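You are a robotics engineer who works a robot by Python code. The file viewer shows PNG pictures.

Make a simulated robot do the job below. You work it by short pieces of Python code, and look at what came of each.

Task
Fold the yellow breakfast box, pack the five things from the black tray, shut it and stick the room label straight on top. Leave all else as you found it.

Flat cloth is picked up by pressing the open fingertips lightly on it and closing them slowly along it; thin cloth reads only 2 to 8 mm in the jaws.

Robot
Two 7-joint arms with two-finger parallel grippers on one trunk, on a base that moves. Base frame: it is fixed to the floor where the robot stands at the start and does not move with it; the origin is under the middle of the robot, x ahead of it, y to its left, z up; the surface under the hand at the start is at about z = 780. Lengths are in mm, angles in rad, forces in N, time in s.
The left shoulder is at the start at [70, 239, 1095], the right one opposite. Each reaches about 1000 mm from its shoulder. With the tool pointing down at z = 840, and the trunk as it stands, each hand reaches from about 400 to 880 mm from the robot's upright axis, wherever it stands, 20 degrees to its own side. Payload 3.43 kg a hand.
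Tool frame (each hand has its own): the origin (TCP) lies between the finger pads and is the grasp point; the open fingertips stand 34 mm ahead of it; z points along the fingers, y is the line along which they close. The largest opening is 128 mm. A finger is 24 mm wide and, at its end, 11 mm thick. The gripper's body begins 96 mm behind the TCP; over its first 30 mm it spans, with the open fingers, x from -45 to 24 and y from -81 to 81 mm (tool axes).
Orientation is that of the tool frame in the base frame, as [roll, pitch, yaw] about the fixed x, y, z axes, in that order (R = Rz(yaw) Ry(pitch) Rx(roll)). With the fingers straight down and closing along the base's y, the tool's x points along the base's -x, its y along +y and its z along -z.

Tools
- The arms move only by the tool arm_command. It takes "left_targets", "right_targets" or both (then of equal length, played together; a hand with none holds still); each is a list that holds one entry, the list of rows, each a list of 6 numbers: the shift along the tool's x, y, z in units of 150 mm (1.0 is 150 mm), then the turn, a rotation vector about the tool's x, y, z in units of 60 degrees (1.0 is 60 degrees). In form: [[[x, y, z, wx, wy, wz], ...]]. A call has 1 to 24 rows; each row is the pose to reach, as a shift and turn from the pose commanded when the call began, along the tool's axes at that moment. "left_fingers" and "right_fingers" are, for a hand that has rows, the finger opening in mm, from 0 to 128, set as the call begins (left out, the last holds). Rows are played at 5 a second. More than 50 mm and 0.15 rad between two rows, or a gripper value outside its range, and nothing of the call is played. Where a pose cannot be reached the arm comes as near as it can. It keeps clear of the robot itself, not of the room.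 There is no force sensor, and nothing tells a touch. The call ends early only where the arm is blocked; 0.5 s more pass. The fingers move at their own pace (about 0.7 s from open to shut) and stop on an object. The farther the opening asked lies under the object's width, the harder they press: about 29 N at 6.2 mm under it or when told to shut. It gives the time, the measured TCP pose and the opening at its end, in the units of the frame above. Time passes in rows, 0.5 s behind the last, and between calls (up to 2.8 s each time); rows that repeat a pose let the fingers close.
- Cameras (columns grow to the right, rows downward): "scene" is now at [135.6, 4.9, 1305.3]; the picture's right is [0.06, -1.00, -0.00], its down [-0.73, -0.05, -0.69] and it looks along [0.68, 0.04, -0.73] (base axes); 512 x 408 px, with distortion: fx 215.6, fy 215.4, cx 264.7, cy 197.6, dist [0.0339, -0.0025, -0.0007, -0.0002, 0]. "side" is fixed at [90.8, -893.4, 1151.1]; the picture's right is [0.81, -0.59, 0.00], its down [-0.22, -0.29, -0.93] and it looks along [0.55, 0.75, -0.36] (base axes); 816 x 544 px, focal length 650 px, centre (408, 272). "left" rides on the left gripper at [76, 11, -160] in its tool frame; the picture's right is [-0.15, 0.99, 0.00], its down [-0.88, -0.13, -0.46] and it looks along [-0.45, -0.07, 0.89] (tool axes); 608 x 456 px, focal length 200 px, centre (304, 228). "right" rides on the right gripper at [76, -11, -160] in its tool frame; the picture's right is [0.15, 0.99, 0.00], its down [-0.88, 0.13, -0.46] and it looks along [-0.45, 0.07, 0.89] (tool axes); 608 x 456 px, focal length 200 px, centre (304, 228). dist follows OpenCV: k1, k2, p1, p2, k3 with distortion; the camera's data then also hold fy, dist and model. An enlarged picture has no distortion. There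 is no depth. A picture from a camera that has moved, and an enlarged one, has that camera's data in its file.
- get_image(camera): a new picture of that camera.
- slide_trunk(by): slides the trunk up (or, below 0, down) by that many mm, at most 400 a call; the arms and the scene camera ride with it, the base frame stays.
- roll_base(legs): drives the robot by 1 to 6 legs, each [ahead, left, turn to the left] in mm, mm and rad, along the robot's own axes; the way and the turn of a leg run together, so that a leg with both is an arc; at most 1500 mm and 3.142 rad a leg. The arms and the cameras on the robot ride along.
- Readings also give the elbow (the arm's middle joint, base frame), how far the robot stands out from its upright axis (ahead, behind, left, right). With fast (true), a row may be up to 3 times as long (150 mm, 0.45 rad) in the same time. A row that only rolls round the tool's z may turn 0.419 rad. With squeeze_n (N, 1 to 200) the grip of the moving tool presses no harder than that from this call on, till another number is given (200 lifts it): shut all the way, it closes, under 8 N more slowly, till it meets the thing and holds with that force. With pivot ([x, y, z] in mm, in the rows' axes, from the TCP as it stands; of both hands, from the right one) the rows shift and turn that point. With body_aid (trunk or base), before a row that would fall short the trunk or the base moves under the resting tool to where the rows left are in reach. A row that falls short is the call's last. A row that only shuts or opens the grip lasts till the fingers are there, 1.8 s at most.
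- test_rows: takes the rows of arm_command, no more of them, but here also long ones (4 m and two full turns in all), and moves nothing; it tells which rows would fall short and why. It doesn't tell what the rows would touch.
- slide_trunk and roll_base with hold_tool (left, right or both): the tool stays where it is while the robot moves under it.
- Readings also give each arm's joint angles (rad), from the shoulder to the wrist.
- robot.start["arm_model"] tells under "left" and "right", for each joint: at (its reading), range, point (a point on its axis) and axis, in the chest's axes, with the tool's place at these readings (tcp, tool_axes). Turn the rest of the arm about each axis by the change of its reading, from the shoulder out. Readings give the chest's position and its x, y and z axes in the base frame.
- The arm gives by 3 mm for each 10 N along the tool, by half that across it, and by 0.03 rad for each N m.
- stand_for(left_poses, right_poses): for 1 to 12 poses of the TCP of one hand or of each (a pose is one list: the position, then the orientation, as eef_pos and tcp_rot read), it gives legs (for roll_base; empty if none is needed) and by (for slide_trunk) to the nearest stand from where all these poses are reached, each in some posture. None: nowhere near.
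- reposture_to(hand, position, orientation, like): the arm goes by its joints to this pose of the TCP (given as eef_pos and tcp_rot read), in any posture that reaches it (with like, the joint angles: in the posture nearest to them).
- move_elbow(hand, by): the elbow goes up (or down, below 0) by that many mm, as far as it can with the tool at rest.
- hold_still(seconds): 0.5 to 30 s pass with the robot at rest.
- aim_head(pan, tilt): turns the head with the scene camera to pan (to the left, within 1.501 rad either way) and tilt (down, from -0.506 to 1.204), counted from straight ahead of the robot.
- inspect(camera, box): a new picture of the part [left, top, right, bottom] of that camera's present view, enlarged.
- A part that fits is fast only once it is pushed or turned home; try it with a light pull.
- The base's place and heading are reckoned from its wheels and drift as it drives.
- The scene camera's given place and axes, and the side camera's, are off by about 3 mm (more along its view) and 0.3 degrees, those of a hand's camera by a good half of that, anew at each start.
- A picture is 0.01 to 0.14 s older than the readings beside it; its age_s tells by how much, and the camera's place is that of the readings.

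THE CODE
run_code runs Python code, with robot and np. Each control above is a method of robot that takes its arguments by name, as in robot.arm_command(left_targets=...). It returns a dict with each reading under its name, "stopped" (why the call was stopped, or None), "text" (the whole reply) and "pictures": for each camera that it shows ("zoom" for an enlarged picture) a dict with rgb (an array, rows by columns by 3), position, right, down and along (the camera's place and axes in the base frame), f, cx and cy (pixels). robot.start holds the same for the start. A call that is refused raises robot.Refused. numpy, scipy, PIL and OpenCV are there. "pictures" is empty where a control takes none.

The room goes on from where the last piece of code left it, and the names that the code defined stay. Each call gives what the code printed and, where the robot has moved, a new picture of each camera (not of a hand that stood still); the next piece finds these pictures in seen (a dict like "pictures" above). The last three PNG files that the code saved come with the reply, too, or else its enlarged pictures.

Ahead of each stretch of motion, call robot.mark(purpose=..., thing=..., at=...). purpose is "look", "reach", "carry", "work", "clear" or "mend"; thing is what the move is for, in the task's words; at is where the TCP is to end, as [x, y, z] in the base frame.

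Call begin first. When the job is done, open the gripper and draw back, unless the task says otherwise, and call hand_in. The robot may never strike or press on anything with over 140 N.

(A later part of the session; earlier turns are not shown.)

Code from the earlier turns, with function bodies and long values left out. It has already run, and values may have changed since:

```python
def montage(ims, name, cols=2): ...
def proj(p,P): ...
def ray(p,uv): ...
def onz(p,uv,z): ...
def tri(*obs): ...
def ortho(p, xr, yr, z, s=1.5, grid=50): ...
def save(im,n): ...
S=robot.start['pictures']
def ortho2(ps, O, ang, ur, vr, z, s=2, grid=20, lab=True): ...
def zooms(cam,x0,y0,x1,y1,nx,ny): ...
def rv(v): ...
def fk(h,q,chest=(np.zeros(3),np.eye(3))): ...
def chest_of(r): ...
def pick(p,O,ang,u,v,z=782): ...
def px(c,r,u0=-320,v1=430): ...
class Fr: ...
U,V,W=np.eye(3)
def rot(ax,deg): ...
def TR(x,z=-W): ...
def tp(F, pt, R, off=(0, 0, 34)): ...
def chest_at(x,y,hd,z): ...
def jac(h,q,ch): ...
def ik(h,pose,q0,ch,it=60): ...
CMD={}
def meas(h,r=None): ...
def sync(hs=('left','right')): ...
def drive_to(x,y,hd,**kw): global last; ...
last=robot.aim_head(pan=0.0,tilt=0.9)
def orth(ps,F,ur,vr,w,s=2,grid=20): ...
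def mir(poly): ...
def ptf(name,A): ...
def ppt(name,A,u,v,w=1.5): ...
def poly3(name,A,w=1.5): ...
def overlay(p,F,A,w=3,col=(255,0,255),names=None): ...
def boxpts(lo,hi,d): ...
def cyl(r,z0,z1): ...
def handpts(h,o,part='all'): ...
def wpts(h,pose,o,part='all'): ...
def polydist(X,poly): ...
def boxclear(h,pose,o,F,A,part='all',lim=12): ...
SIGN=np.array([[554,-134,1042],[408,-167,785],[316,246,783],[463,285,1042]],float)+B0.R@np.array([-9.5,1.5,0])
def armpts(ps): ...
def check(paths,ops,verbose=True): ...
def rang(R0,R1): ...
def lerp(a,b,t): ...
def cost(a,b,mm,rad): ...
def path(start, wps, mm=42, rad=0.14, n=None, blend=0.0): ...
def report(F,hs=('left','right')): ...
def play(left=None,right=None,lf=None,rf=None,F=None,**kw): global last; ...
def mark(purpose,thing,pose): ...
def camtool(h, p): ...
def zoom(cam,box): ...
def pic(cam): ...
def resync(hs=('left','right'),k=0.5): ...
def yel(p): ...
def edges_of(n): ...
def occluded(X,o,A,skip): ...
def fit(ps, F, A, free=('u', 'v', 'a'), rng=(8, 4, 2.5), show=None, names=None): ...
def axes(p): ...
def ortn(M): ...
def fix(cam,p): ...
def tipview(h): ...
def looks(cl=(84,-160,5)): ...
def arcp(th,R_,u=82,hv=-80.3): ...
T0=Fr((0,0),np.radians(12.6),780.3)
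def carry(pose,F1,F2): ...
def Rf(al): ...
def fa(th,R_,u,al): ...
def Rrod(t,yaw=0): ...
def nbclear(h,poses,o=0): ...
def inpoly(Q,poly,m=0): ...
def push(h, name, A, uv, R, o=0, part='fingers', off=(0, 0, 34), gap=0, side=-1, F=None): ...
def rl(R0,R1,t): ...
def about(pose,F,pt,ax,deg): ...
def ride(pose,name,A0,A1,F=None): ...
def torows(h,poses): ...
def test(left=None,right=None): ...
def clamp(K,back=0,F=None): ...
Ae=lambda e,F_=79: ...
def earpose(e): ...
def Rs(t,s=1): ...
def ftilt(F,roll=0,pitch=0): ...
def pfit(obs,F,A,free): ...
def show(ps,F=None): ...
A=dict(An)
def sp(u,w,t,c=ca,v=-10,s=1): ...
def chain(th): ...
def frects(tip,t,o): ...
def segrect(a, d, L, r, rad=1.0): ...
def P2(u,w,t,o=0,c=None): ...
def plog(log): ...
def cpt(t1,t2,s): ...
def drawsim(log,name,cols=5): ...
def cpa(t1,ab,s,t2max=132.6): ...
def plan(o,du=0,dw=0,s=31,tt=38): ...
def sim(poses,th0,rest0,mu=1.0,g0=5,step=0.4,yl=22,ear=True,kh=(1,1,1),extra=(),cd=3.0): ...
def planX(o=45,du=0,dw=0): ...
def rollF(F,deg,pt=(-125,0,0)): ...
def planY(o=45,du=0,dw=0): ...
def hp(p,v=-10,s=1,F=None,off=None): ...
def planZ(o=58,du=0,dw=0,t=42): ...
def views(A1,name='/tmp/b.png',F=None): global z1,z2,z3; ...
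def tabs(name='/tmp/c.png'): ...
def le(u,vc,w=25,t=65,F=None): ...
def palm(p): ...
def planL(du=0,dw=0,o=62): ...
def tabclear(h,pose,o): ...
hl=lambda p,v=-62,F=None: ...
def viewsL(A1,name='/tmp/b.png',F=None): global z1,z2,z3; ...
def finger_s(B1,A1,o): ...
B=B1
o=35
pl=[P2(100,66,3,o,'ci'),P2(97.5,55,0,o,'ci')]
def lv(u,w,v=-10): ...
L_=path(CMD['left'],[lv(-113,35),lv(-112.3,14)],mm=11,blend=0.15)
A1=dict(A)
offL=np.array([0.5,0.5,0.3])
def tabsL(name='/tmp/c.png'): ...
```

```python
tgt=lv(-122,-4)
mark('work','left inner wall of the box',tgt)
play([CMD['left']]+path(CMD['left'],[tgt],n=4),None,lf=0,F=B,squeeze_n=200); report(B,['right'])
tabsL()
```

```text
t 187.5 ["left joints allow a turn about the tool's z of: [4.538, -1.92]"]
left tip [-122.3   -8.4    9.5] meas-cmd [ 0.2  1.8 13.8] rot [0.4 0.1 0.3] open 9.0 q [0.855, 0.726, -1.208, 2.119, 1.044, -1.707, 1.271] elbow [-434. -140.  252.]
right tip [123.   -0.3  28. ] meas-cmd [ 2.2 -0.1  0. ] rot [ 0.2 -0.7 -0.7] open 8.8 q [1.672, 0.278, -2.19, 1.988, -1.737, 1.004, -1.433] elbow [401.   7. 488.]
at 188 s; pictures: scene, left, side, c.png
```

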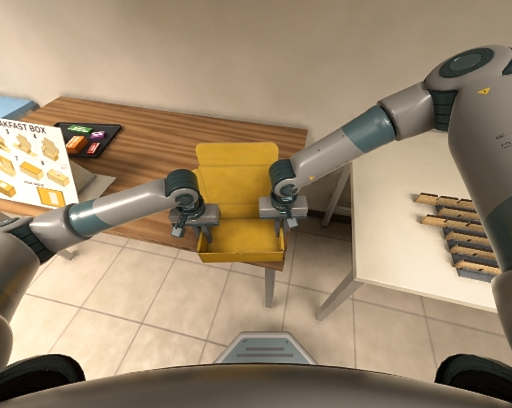

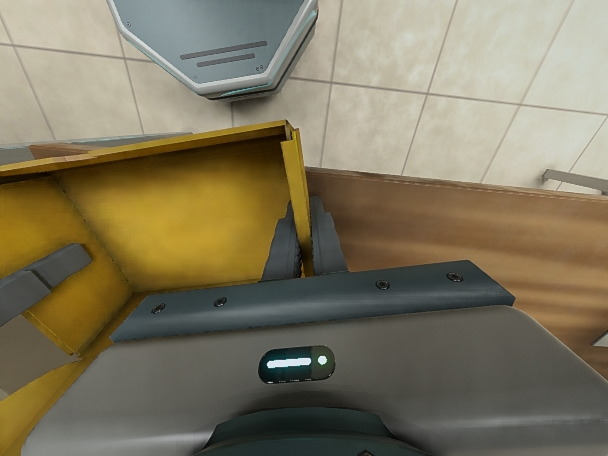

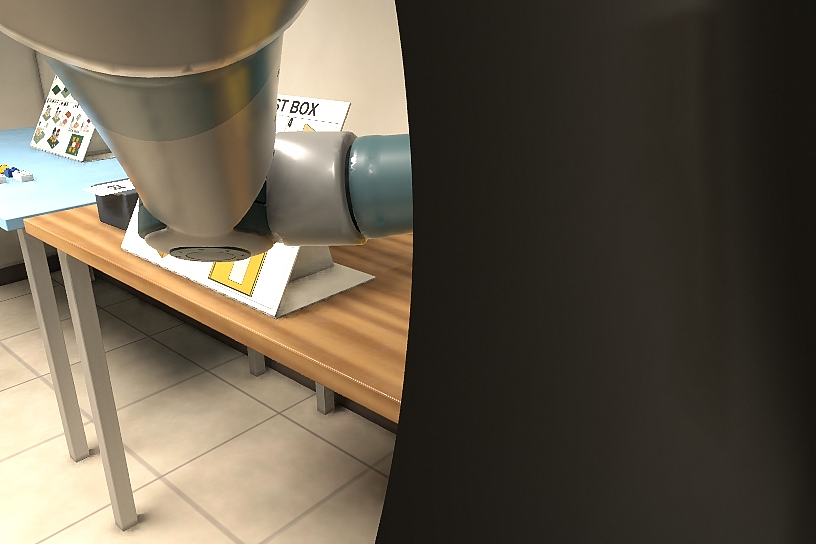

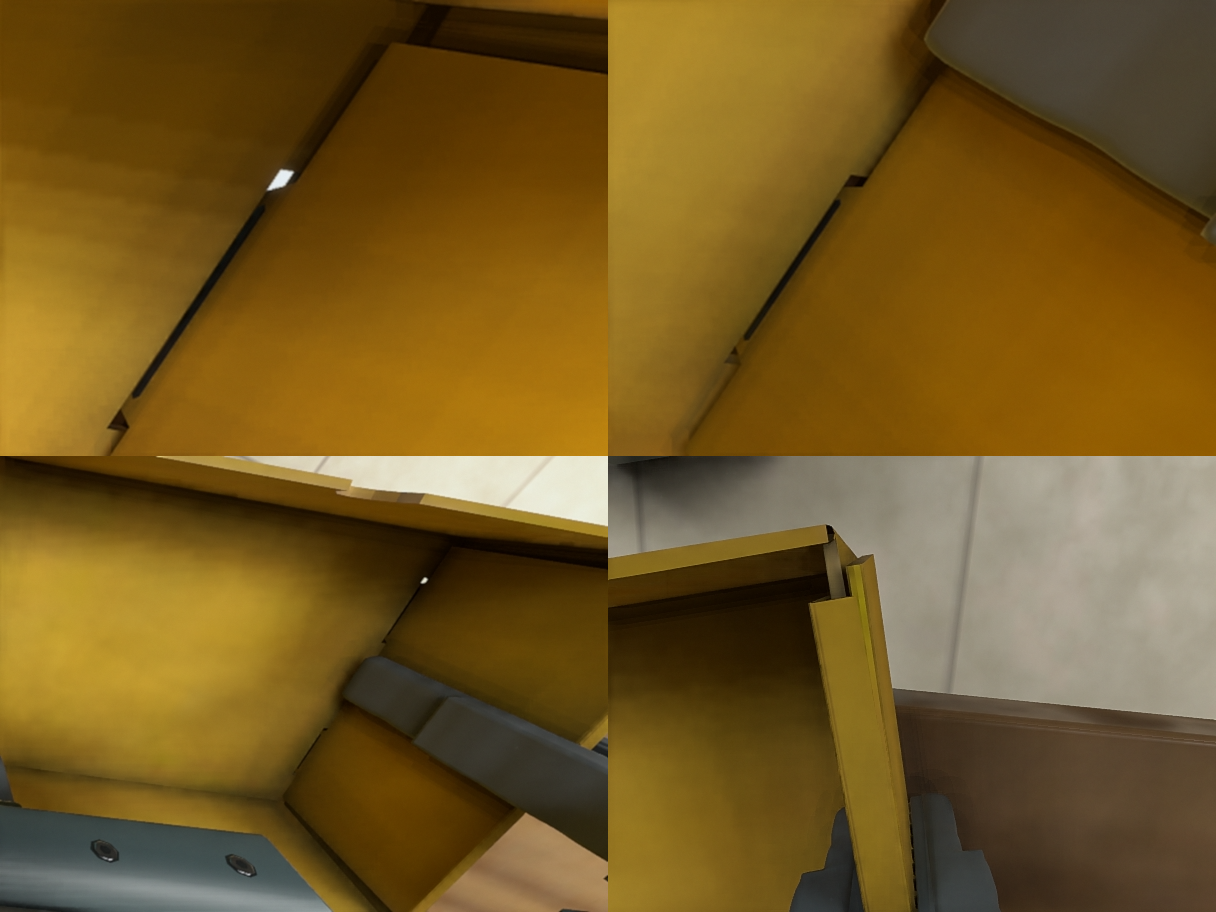

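```python
tgt=lv(-122,-8)
mark('work','left inner wall of the box',tgt)
play([tgt,tgt],None,F=B)
tabsL('/tmp/a.png')
w_=B.inv(meas('left')[0]+meas('left')[1][:,2]*34)[2]
play([lv(-122,w_)],None,F=B)
L_=path(CMD['left'],[lv(-122,80,-7),(lv(-123,99,-5),20),(lv(-132.5,98,-3),10)],mm=36,blend=0.2)
mark('work','left inner wall of the box',L_[-1])
play(L_,None,lf=20,F=B); report(B,['right'])
tabsL()
```

```text
t 188.3 ["left joints allow a turn about the tool's z of: [4.538, -1.92]"]
left tip [-122.2   -8.3    6. ] meas-cmd [ 0.4  2.  14.3] rot [0.4 0.2 0.3] open 9.2 q [0.852, 0.724, -1.211, 2.114, 1.037, -1.703, 1.269] elbow [-432. -140.  247.]
t 188.9 ["left joints allow a turn about the tool's z of: [4.538, -1.92]"]
left tip [-122.2   -8.4    5.7] meas-cmd [ 0.4  2.  -0. ] rot [0.2 0.1 0.5] open 8.7 q [0.85, 0.726, -1.21, 2.124, 1.037, -1.707, 1.279] elbow [-436. -138.  246.]
t 190.4 ["left joints allow a turn about the tool's z of: [4.363, -1.745]"]
left tip [-130.    -3.9   99.4] meas-cmd [ 2.9 -0.3  1.7] rot [-0.1 -0.   0.1] open 19.9 q [1.096, 0.777, -1.26, 2.203, 1.278, -1.737, 1.363] elbow [-450. -110.  325.]
right tip [122.4   0.3  27.7] meas-cmd [ 1.6  0.5 -0.3] rot [ 0.2 -0.7 -0.2] open 8.9 q [1.672, 0.278, -2.192, 1.995, -1.744, 1.002, -1.433] elbow [399.   5. 489.]
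at 190 s; pictures: scene, left, side, a.png, c.png
```

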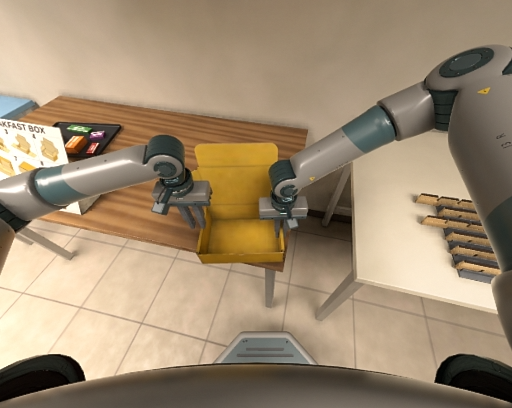

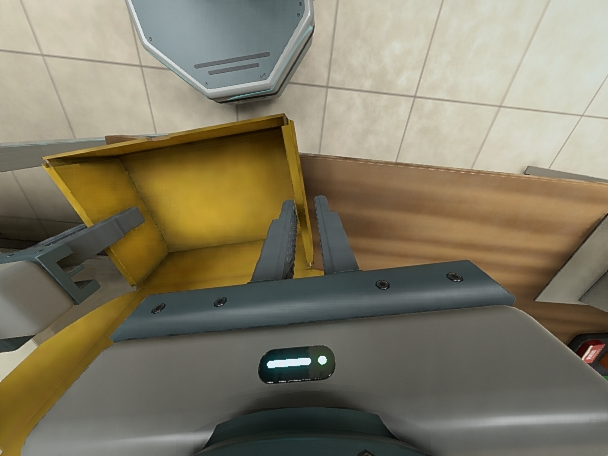

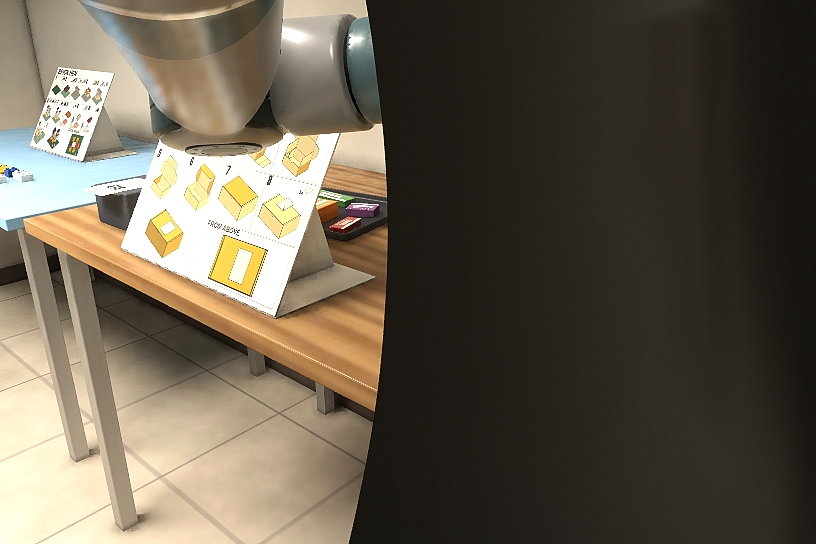

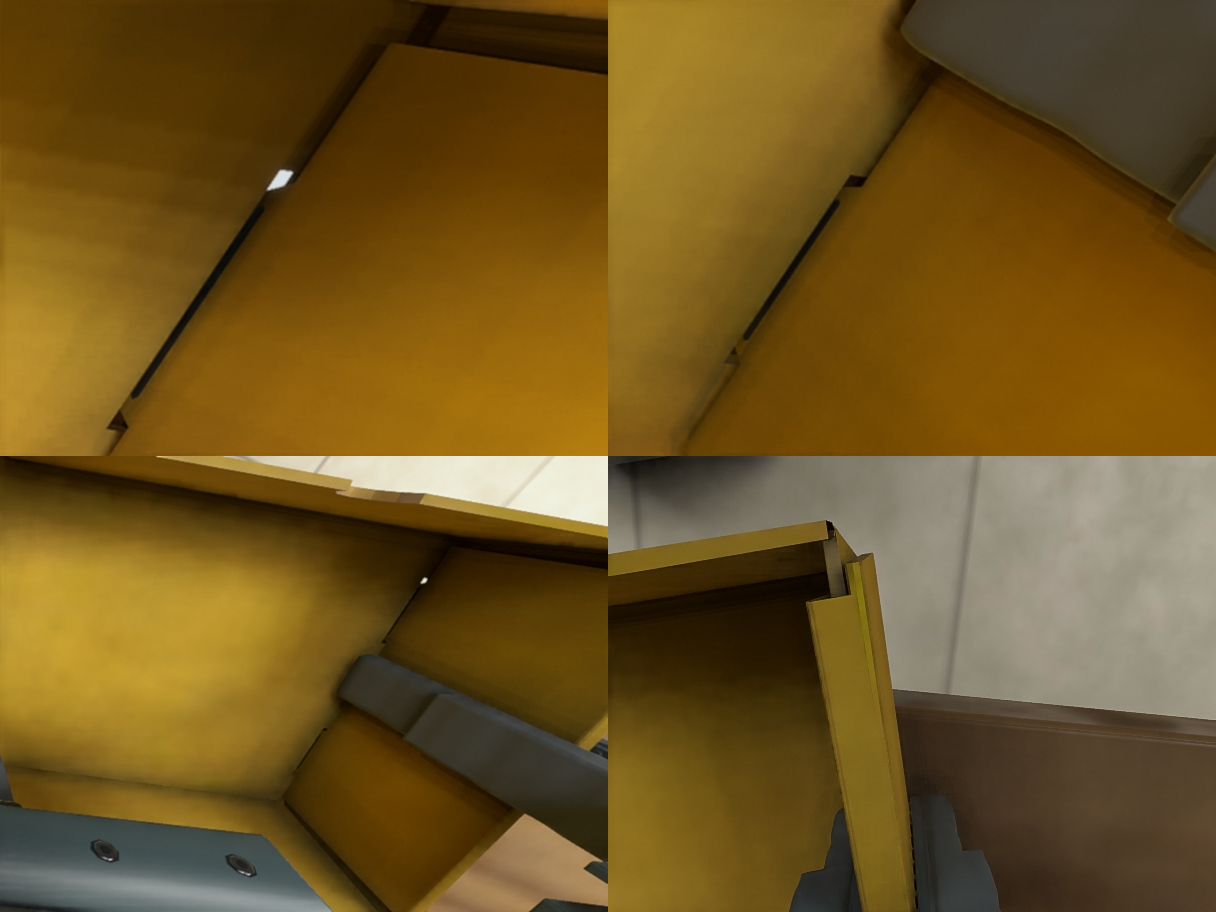

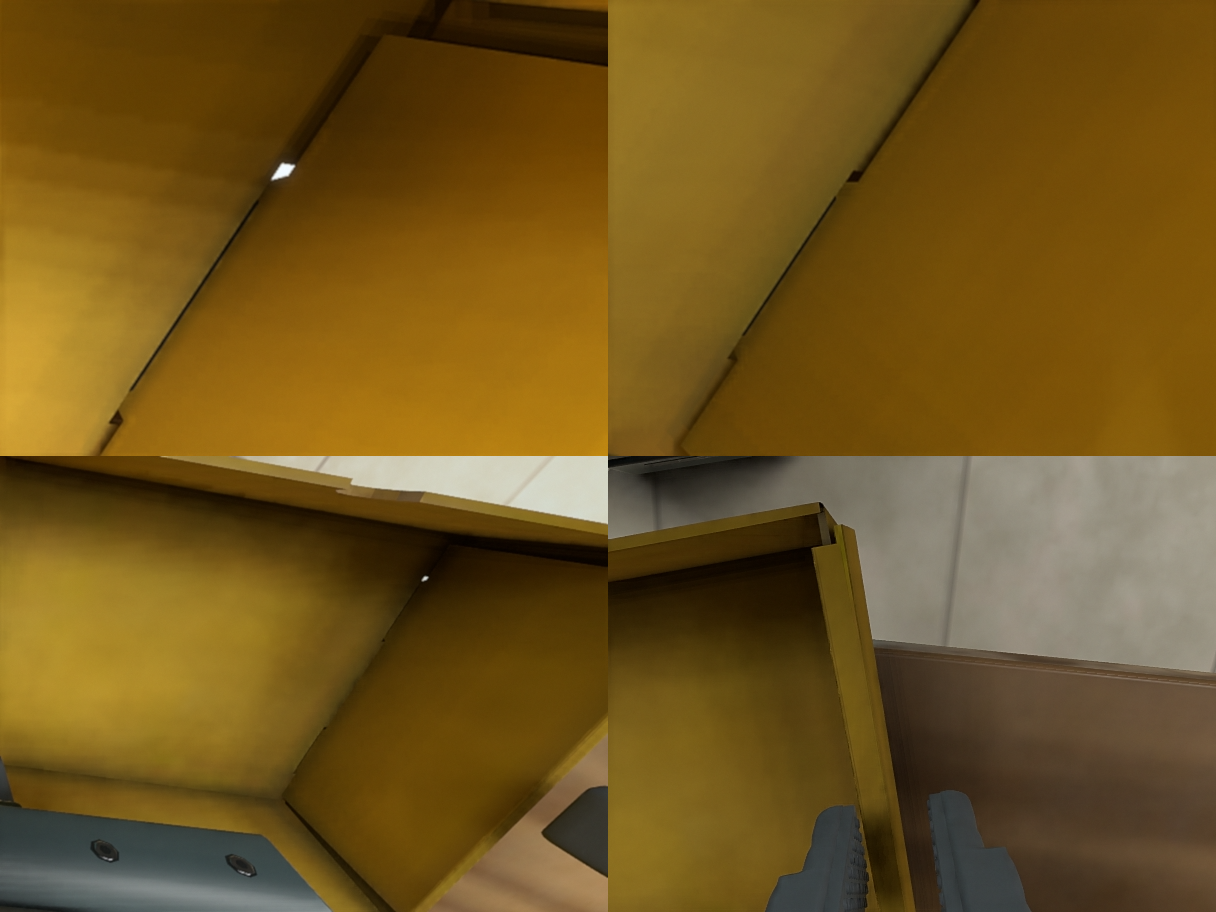

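```python
offL=np.array([2.0,0,0.8])
L_=path(CMD['left'],[lv(-133.5,89,-3),lv(-133.5,76,-3)],mm=9)
mark('work','left inner wall of the box',L_[-1])
play(L_,None,F=B); report(B,['right'])
tabsL()
```

```text
t 191.5 ["left joints allow a turn about the tool's z of: [4.363, -1.745]"]
left tip [-131.9   -2.4   84.2] meas-cmd [3.2 0.5 9. ] rot [ 0.1 -0.5  0.1] open 20.0 q [1.066, 0.785, -1.271, 2.187, 1.241, -1.705, 1.337] elbow [-454. -113.  317.]
right tip [122.3  -0.3  27.7] meas-cmd [ 1.7 -0.1 -0.3] rot [ 0.1 -0.5 -0.4] open 8.9 q [1.67, 0.276, -2.192, 1.991, -1.744, 1.002, -1.433] elbow [398.   6. 487.]
at 192 s; pictures: scene, left, side, c.png
```

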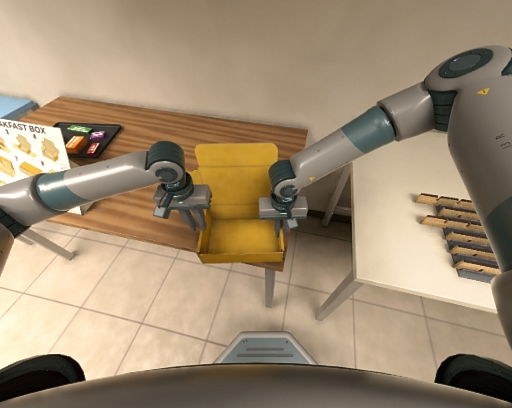

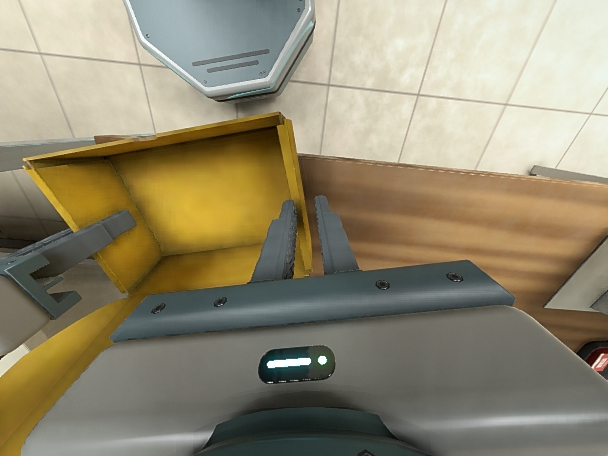

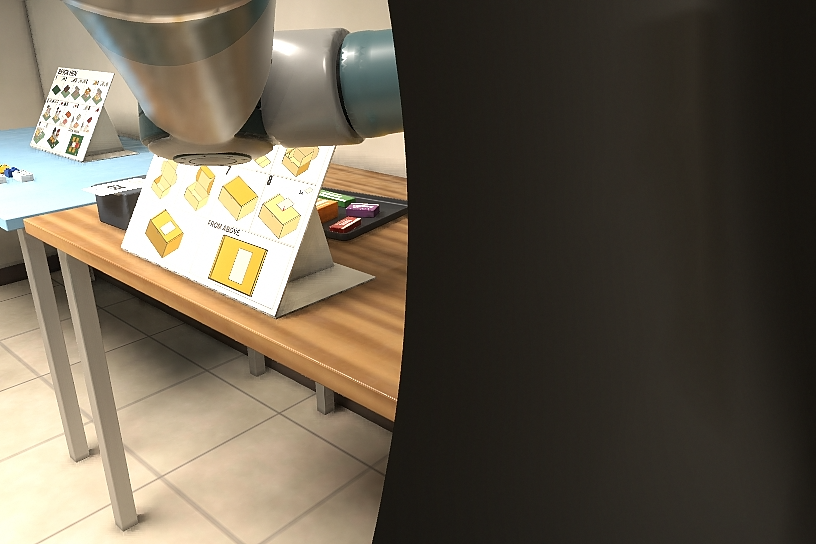

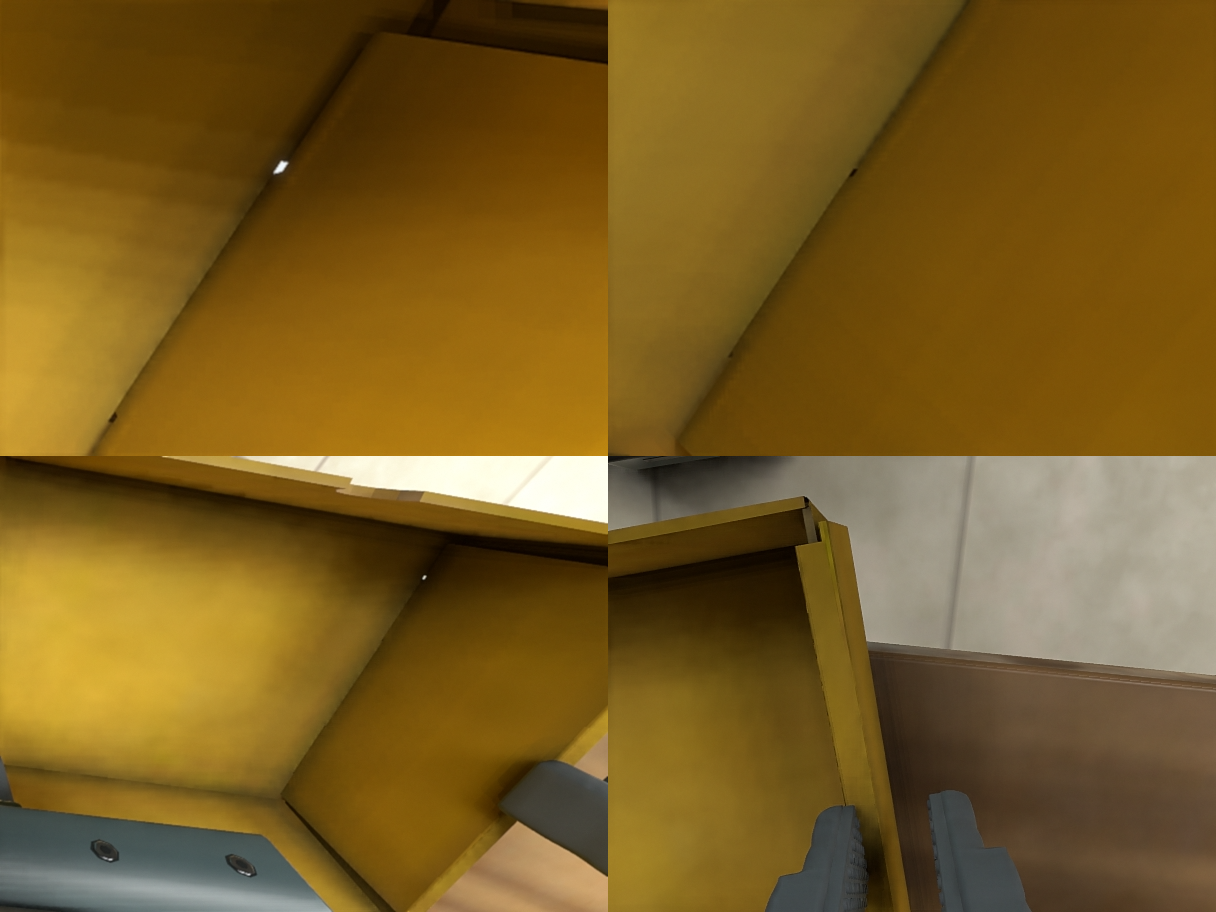

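```python
A.update(oL=89.5,sL=112,iL=68,eFL=90,eKL=90,F=86,K=86)
print('T0',T0.__dict__)
print('sign T0',T0.inv(SIGN).round()); print('box',T0.inv(B.p(0,0,0)).round(),np.degrees(B.ang-T0.ang))
x,y,hd=last['robot x, y, heading']; print('robot',T0.inv(np.array([x,y,780])).round(),np.degrees(hd-T0.ang), last['stands out'])
for q in [(640,298),(668,182),(685,103),(765,163),(765,292),(400,410)]: print(q,T0.inv(np.array([*q,780])).round())
zt=zoom('scene',[45,108,135,178]); zs_=zoom('side',[300,170,436,260]); 
montage([zt['rgb'],zs_['rgb']],'/tmp/a.png')
im=orth([S['scene']],T0,(-350,1050),(250,1100),0,s=0.9,grid=100); save(im,'/tmp/b.png')
save(S['side']['rgb'],'/tmp/c.png')
```

```text
T0 {'O': array([  0. ,   0. , 780.3]), 'ang': np.float64(0.21991148575128552), 'R': array([[ 0.22,  0.98,  0.  ],
       [-0.98,  0.22,  0.  ],
       [ 0.  ,  0.  ,  1.  ]])}
sign T0 [[ 242.  511.  262.]
 [ 242.  362.    5.]
 [-181.  362.    3.]
 [-187.  514.  262.]]
box [842. 395.  -0.] 12.961877420976066
robot [1014.  -58.   -0.] 12.438255647216975 [563.0, 299.0, 598.0, 407.0]
(640, 298) [-151.  690.   -0.]
(668, 182) [-32. 692.  -0.]
(685, 103) [ 49. 691.  -0.]
(765, 163) [  8. 782.  -0.]
(765, 292) [-118.  810.   -0.]
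(400, 410) [-313.  480.   -0.]
at 192 s; pictures: a.png, b.png, c.png
```

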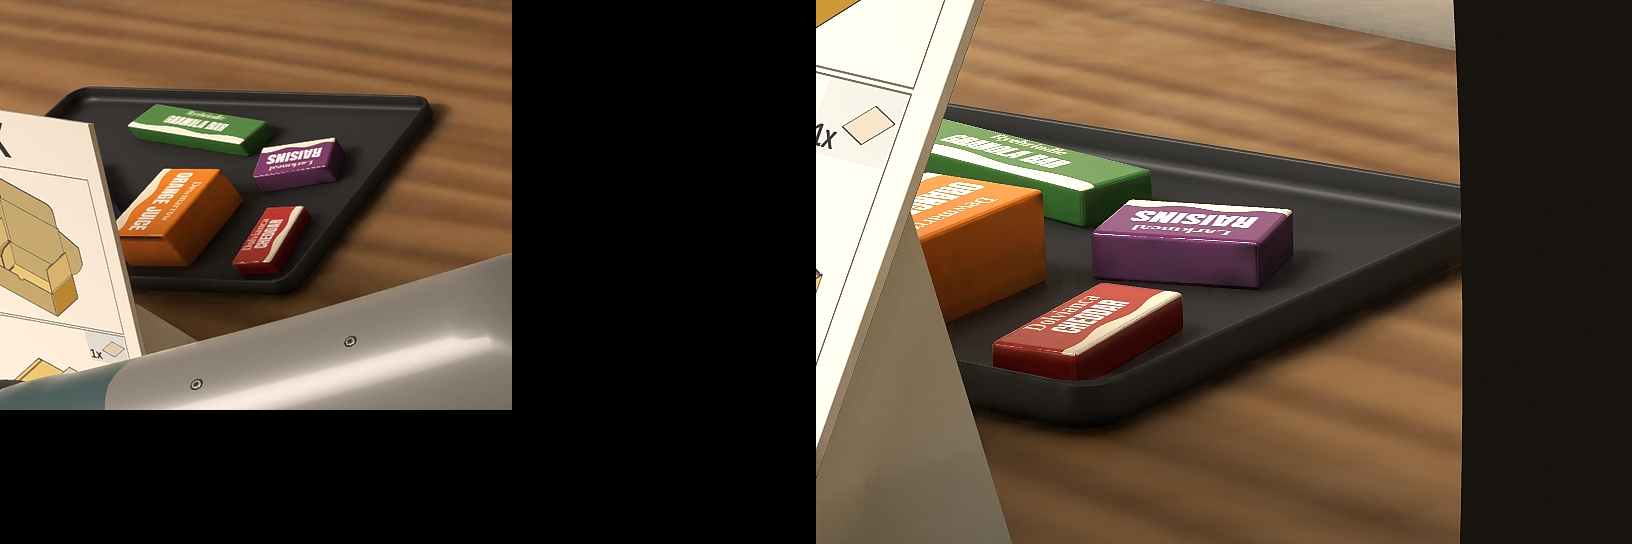

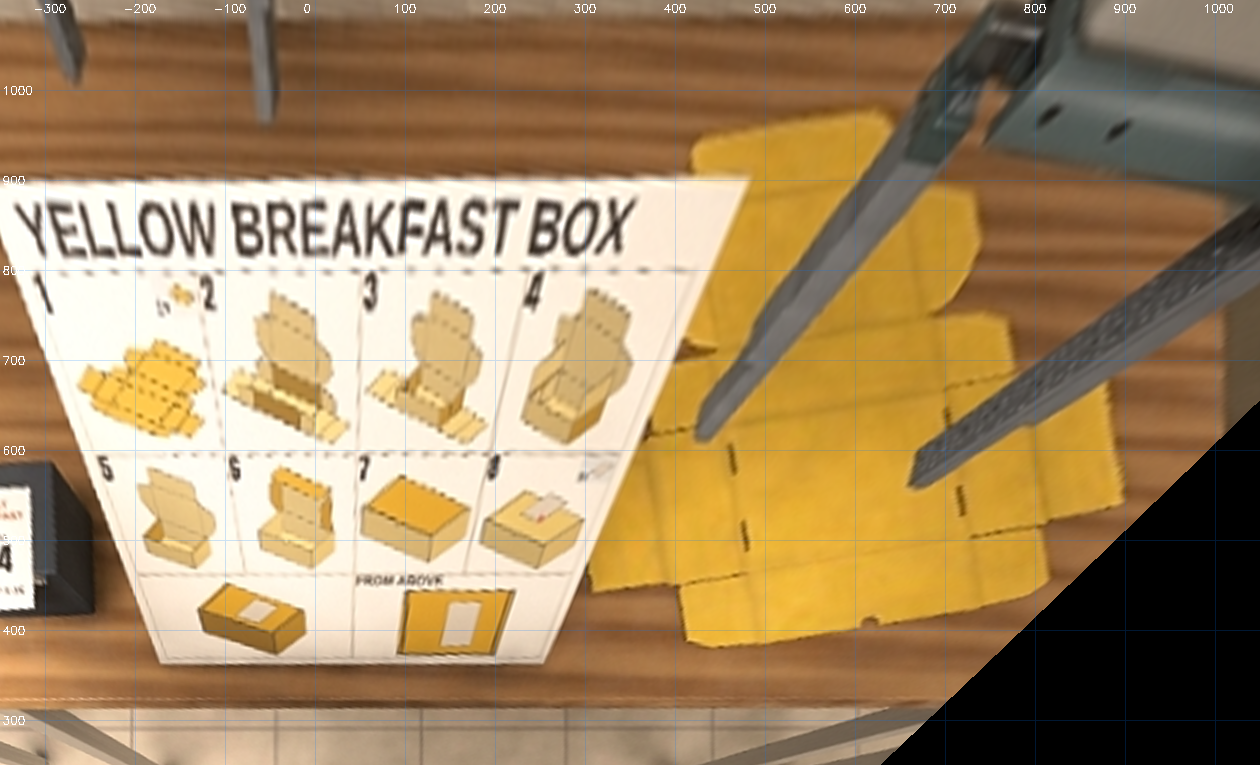

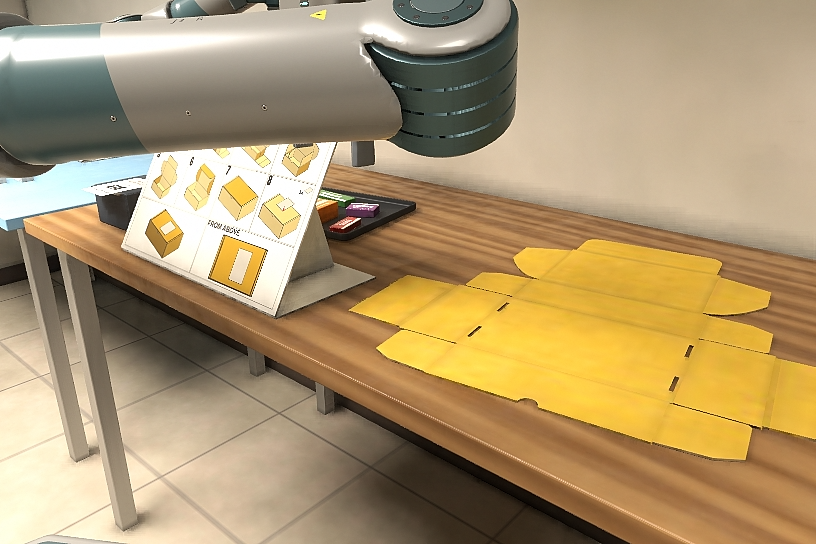

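```python
def stand(u,v,da=0):
    p=T0.p(u,v,0); return (p[0],p[1],T0.ang+np.radians(da))
def yawR(deg): return rot(W,deg)@TR(-V)
def ikpath(h,poses,q,ch):
    out=[]
    for p in poses:
        q,e,ps=ik(h,p,q,ch,25); out.append((q,e,ps))
    return out
def relto(pose,s0,s1,dz=0):
    R=rv([0,0,s1[2]-s0[2]]); return (R@(pose[0]-np.array([s0[0],s0[1],0]))+np.array([s1[0],s1[1],dz]),R@pose[1])
s_now=last['robot x, y, heading']
for su,sv,dz in [(400,110,0),(400,110,100),(400,130,180),(330,110,100),(330,130,0)]:
    s1=stand(su,sv); ch=chest_at(*s1,1246+dz)
    st=relto(CMD['left'],s_now,s1,dz); hov=tp(T0,(0,720,300),yawR(0))
    q=ikpath('left',path(st,[hov]),np.array(last['left_joint angles']),ch)[-1][0]; res=[]
    for (u,v,a) in [(-151,690,0),(-32,692,0),(49,691,0),(8,782,-55),(-118,810,-90),(490,720,0)]:
        r=ikpath('left',path(hov,[tp(T0,(u,v,8),yawR(a))]),q,ch)[-1]
        res.append((round(r[1]),round(polydist(armpts(r[2]),SIGN).min()-52),T0.inv(r[2][3]).round().tolist()))
    print(su,sv,dz,res)
```

```text
400 110 0 [(0, 5, [-214.0, 367.0, 357.0]), (0, -3, [-191.0, 399.0, 338.0]), (0, -11, [-162.0, 431.0, 321.0]), (0, 9, [-126.0, 476.0, 331.0]), (0, 22, [-130.0, 479.0, 345.0]), (0, 0, [185.0, 575.0, 290.0])]
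400 110 100 [(0, 31, [-190.0, 382.0, 412.0]), (0, 28, [-168.0, 405.0, 395.0]), (0, 24, [-140.0, 429.0, 379.0]), (0, 53, [-97.0, 480.0, 389.0]), (0, 67, [-85.0, 496.0, 399.0]), (0, 36, [206.0, 547.0, 342.0])]
400 130 180 [(0, 53, [-171.0, 403.0, 455.0]), (0, 51, [-151.0, 420.0, 440.0]), (0, 49, [-124.0, 440.0, 424.0]), (0, 87, [-77.0, 494.0, 433.0]), (0, 104, [-42.0, 523.0, 439.0]), (0, 68, [225.0, 539.0, 385.0])]
330 110 100 [(0, 33, [-250.0, 392.0, 404.0]), (0, 24, [-214.0, 426.0, 381.0]), (0, 19, [-177.0, 455.0, 364.0]), (0, 54, [-141.0, 497.0, 382.0]), (0, 66, [-154.0, 496.0, 397.0]), (0, 45, [217.0, 537.0, 358.0])]
330 130 0 [(0, 21, [-283.0, 387.0, 351.0]), (0, -8, [-246.0, 434.0, 325.0]), (0, -16, [-207.0, 472.0, 306.0]), (0, 7, [-182.0, 505.0, 322.0]), (0, 20, [-207.0, 489.0, 339.0]), (0, 13, [179.0, 588.0, 296.0])]
at 192 s; pictures: none, as the robot has not moved
```

```python
s1=stand(390,130); Bp=Fr(T0.p(490,720,0),T0.ang,780)
g=CMD['right']; gP=carry(g,B,Bp); gN=relto(gP,s1,s_now,14)
hovP=tp(T0,(0,700,230),yawR(0)); hovN=relto(hovP,s1,s_now)
L_=path(CMD['left'],[(lv(-135,112,-3),25),hovN],mm=42,blend=0.4)
R_=[g]+path(g,[((g[0]+[0,0,14],g[1]),14),gN],mm=34,blend=0.4)
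n=max(len(L_),len(R_)); print(len(L_),len(R_),'nb',nbclear('right',R_,9),T0.inv(gN[0]).round(),T0.inv(hovN[0]).round())
def boxat(gp,g0=g,F=B):
    M=gp[1]@g0[1].T; G=Fr(F.O,F.ang,780); G.O=gp[0]+M@(F.O-g0[0]); G.R=M@F.R; return G
print([boxclear('left',L_[min(i,len(L_)-1)],20,boxat(R_[min(i,len(R_)-1)]),A,lim=40) for i in range(n)])
check({'left':L_,'right':R_},{'left':20})
if test(L_+[L_[-1]]*(n-len(L_)),R_+[R_[-1]]*(n-len(R_))):
    mark('carry','box, to the side of the tray',gP)
    play(L_,R_,lf=80,F=B)
```

```text
8 8 nb 74.2 [1103.  565.   76.] [511. 414. 264.]
[{'eFL': 22.6, 'eKL': 25.1, 'oL': 11.9, 'sL': 11.9, 'iL': 14.2}, {'eFL': 32.8, 'eKL': 32.2, 'oL': 20.9, 'sL': 20.9, 'iL': 24.7}, {}, {}, {}, {}, {}, {}]
check 8 rows {'hh': 101.7, 'arm': 130.4, 'sign': 216.9, 'ik': 0.0} {'left': array([ 1.31,  1.03, -1.12,  1.83,  1.5 , -1.83,  0.77]), 'right': array([ 1.72,  0.59, -2.25,  1.76, -1.55,  0.97, -2.05])}
every row is in reach
t 193.8 ["left joints allow a turn about the tool's z of: [3.665, -2.094]", "right joints allow a turn about the tool's z of: [5.061, -0.873]"]
left tip [-317.9   92.5  228.1] meas-cmd [ 0.3 -0.3 -2.2] rot [-0.2 -0.1  0. ] open 79.7 q [1.311, 1.035, -1.107, 1.854, 1.508, -1.838, 0.78] elbow [-523. -167.  416.]
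right tip [294.3 107.6  43.8] meas-cmd [1.3 0.4 1.8] rot [ 0.1 -1.1 -0.2] open 8.9 q [1.698, 0.623, -2.182, 1.789, -1.597, 1.038, -2.016] elbow [536. -52. 490.]
at 194 s; pictures: scene, right, left, side
```

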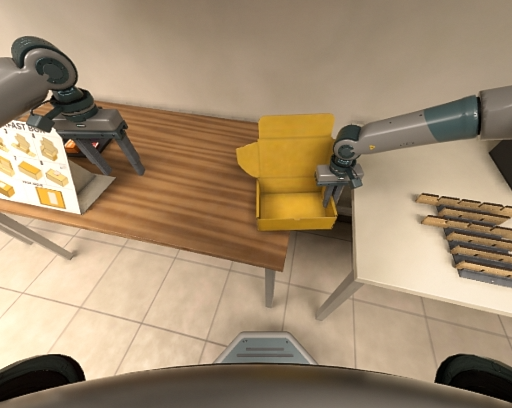

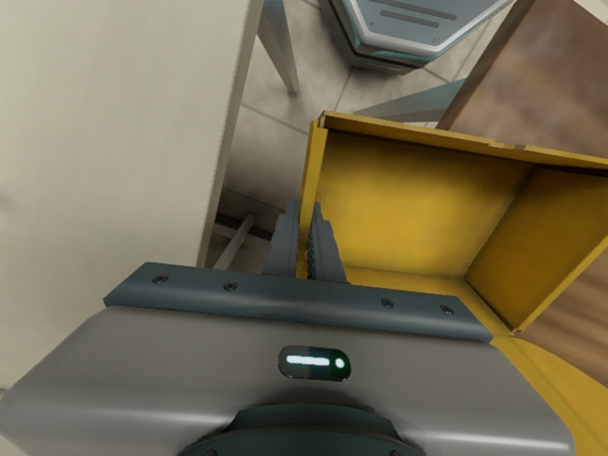

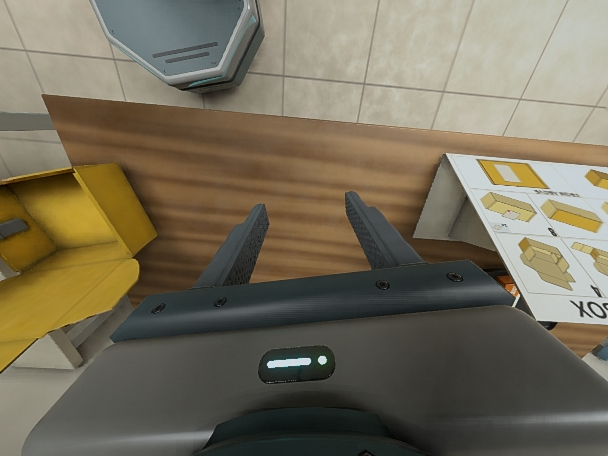

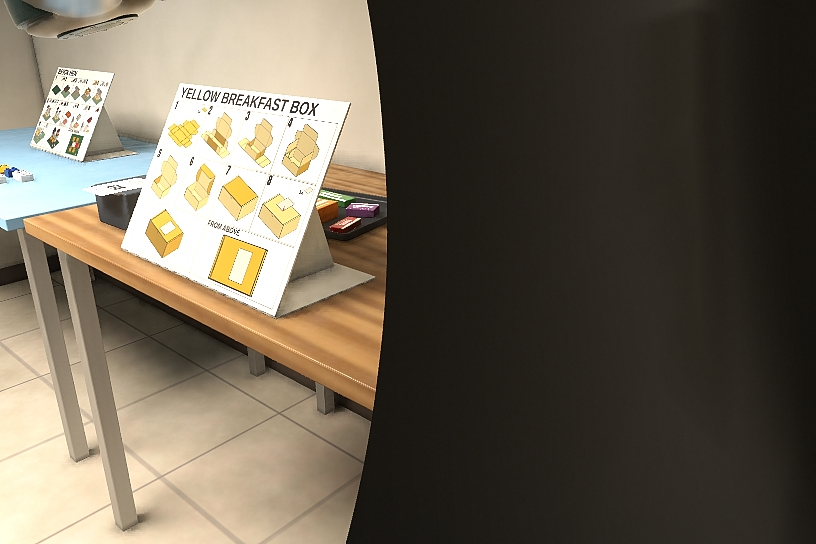

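```python
import inspect as _i
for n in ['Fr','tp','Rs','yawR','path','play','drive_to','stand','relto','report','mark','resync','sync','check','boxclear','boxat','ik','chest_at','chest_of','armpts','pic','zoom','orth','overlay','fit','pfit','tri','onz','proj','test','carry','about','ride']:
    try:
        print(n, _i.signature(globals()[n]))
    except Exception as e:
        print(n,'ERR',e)
print(A)
print(last.keys())
print(last['text'] if 'text' in last else '')
ps=[pic(c) for c in ['scene','side','left','right']]
from PIL import Image
for c,p in zip(['scene','side','left'],ps): Image.fromarray(p['rgb']).save(f'/tmp/now_{c}.png')
```

```text
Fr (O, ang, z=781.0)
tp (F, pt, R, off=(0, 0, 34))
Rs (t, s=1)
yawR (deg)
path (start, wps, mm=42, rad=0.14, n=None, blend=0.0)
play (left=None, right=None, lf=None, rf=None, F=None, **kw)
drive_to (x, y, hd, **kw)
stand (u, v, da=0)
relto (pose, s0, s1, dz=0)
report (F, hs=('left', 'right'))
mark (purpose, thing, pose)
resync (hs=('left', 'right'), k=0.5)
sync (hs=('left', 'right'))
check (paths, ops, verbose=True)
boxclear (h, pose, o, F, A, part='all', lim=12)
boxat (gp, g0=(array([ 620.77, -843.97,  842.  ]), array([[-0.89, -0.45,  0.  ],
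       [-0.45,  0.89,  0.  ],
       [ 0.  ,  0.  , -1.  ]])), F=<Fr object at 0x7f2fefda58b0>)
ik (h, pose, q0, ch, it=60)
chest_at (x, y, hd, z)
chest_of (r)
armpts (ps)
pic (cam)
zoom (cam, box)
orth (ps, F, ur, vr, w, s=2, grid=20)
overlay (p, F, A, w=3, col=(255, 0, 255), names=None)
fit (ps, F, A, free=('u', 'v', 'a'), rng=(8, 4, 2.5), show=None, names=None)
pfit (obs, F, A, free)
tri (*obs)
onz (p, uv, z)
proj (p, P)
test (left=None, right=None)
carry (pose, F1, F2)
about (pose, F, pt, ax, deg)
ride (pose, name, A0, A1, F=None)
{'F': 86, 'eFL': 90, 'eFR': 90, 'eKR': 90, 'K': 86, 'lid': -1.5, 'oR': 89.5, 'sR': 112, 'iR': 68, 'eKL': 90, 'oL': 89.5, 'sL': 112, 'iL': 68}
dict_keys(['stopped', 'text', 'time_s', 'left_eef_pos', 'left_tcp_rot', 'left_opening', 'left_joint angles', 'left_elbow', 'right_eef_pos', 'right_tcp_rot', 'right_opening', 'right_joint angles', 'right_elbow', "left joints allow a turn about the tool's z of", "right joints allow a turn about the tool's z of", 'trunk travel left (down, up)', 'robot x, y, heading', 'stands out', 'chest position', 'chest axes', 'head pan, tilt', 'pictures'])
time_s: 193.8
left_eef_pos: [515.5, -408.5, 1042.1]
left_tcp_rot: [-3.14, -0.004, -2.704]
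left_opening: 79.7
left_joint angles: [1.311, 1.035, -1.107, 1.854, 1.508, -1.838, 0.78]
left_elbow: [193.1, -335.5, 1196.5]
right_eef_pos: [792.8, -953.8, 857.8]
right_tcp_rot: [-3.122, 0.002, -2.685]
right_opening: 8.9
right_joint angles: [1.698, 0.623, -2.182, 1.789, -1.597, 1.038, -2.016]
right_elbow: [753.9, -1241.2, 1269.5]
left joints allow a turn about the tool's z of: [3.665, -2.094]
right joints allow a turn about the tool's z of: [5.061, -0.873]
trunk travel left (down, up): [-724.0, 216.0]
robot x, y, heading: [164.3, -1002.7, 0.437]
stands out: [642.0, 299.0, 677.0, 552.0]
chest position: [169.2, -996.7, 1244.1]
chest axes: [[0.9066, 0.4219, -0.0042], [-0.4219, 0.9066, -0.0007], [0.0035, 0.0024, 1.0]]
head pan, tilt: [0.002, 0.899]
at 194 s; pictures: now_scene.png, now_side.png, now_left.png
```

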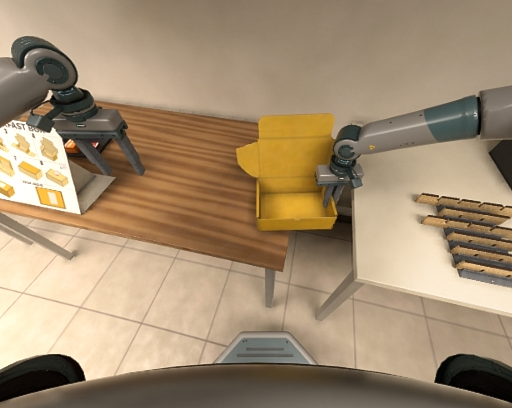

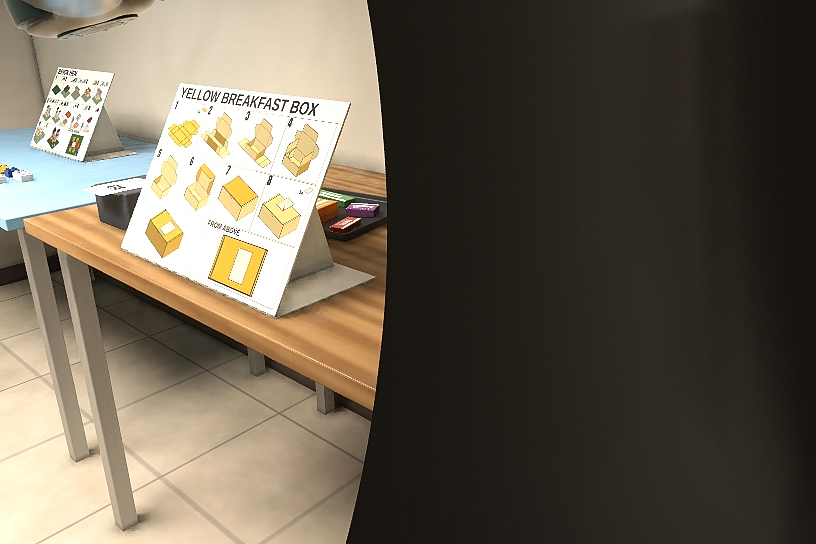

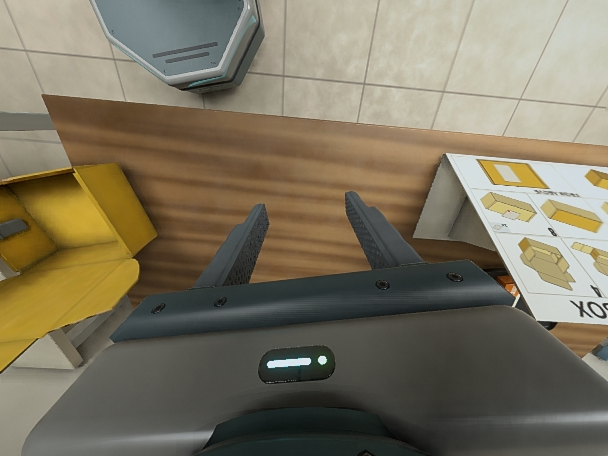

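```python
print(SIGN)
print(stand(390,130), stand(760,-50,7))
print(T0.inv(CMD['left'][0]), T0.inv(CMD['right'][0]), T0.inv(gP[0]))
print(T0.inv(np.array(last['left_elbow'])))
```

```text
[[ 551.91 -124.61 1042.  ]
 [ 405.91 -157.61  785.  ]
 [ 313.91  255.39  783.  ]
 [ 460.91  294.39 1042.  ]]
(np.float64(211.94504319668874), np.float64(-352.24891577456094), np.float64(0.21991148575128552)) (np.float64(116.99302536443496), np.float64(-752.6039011432752), np.float64(0.3420845333908886))
[510.78 414.23 264.  ] [1102.56  564.96   75.7 ] [610.36 719.72  61.7 ]
[369.54 115.26 416.2 ]
at 194 s; pictures: none, as the robot has not moved
```

```python
s0=tuple(last['robot x, y, heading']); s1=stand(390,130)
q0=np.array(last['left_joint angles'])
def swivel(h,q,ch,pose,dz):
    q=np.array(q,float)
    z0=jac(h,q,ch)[3][3][2]
    for k in range(200):
        P,R,J,ps=jac(h,q,ch)
        if abs(ps[3][2]-z0)>=abs(dz): break
        n=np.linalg.svd(J)[2][-1]
        if (jac(h,q+0.01*n,ch)[3][3][2]-ps[3][2])*dz<0: n=-n
        q,e,_=ik(h,pose,q+0.02*n,ch)
    return q
items={'oat':(-151,690),'oj':(-32,692),'ched':(49,691),'rais':(8,782),'gran':(-118,810)}
for dzt in (100,150,200):
  for de in (0,100,150):
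    ch=chest_at(*s1,1246+dzt)
    pl=relto(CMD['left'],s0,s1,dzt)
    q,e,ps_=ik('left',pl,q0,ch)
    q=swivel('left',q,ch,pl,de)
    out=[]
    for k,(u,v) in items.items():
        qq=q
        tgt=tp(T0,(u,v,8),T0.R@np.linalg.inv(T0.R)@pl[1])
        for p in path(pl,[tgt],mm=40):
            qq,e,ps_=ik('left',p,qq,ch)
        out.append((k,round(e),int(polydist(armpts(ps_),SIGN[[0,1]].tolist() and np.array([T0.p(242,362,0),T0.p(242,512,262),T0.p(-187,512,262),T0.p(-187,362,0)])).min()) ))
    print(dzt,de,q.round(2),out)
```

```text
100 0 [ 1.3   1.03 -1.11  1.85  1.5  -1.83  0.77] [('oat', 0, 90), ('oj', 0, 88), ('ched', 0, 86), ('rais', 0, 108), ('gran', 0, 117)]
100 100 [ 1.82  1.06 -1.83  1.85  1.68 -1.51  0.77] [('oat', 0, 126), ('oj', 0, 137), ('ched', 0, 145), ('rais', 0, 177), ('gran', 0, 167)]
100 150 [ 2.05  1.01 -2.15  1.85  1.77 -1.35  0.74] [('oat', 0, 139), ('oj', 0, 152), ('ched', 0, 161), ('rais', 0, 199), ('gran', 0, 184)]
150 0 [ 1.3   1.03 -1.11  1.85  1.5  -1.83  0.77] [('oat', 0, 102), ('oj', 0, 102), ('ched', 0, 101), ('rais', 0, 129), ('gran', 0, 139)]
150 100 [ 1.82  1.06 -1.83  1.85  1.68 -1.51  0.77] [('oat', 0, 136), ('oj', 0, 146), ('ched', 0, 152), ('rais', 0, 188), ('gran', 0, 178)]
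150 150 [ 2.05  1.01 -2.15  1.85  1.77 -1.35  0.74] [('oat', 0, 146), ('oj', 0, 158), ('ched', 0, 165), ('rais', 0, 206), ('gran', 0, 191)]
200 0 [ 1.3   1.03 -1.11  1.85  1.5  -1.83  0.77] [('oat', 0, 112), ('oj', 0, 113), ('ched', 0, 114), ('rais', 0, 145), ('gran', 0, 166)]
200 100 [ 1.82  1.06 -1.83  1.85  1.68 -1.51  0.77] [('oat', 0, 142), ('oj', 0, 152), ('ched', 0, 157), ('rais', 0, 194), ('gran', 0, 178)]
200 150 [ 2.05  1.01 -2.15  1.85  1.77 -1.35  0.74] [('oat', 0, 149), ('oj', 0, 162), ('ched', 0, 167), ('rais', 0, 209), ('gran', 0, 181)]
at 194 s; pictures: none, as the robot has not moved
```

```python
ch=chest_at(*s1,1246+150)
pr=relto(CMD['right'],s0,s1,150); qq=np.array(last['right_joint angles'])
for p in path(pr,[gP],mm=40): qq,e,ps_=ik('right',p,qq,ch)
print(T0.inv(pr[0]),qq.round(2),e)
if e<1:
    mark('carry','yellow breakfast box',gP)
    last=robot.slide_trunk(by=150); print(last['stopped']); sync()
    last=robot.move_elbow(hand='left',by=100); print(last['stopped']); sync(); report(T0)
```

```text
[610.36 719.72 225.7 ] [ 1.39  0.51 -2.23  1.5  -1.72  0.83 -2.06] 0.005010164478018862
None
None
left tip [509.8 415.  379. ] meas-cmd [0. 0. 0.] rot [0. 0. 0.] open 79.7 q [1.798, 1.066, -1.777, 1.855, 1.672, -1.536, 0.777] elbow [363. 105. 658.]
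right tip [1103.6  565.3  194.2] meas-cmd [0. 0. 0.] rot [0. 0. 0.] open 8.9 q [1.702, 0.621, -2.189, 1.787, -1.59, 1.031, -2.019] elbow [1374.  465.  640.]
at 198 s; pictures: scene, right, left, side
```

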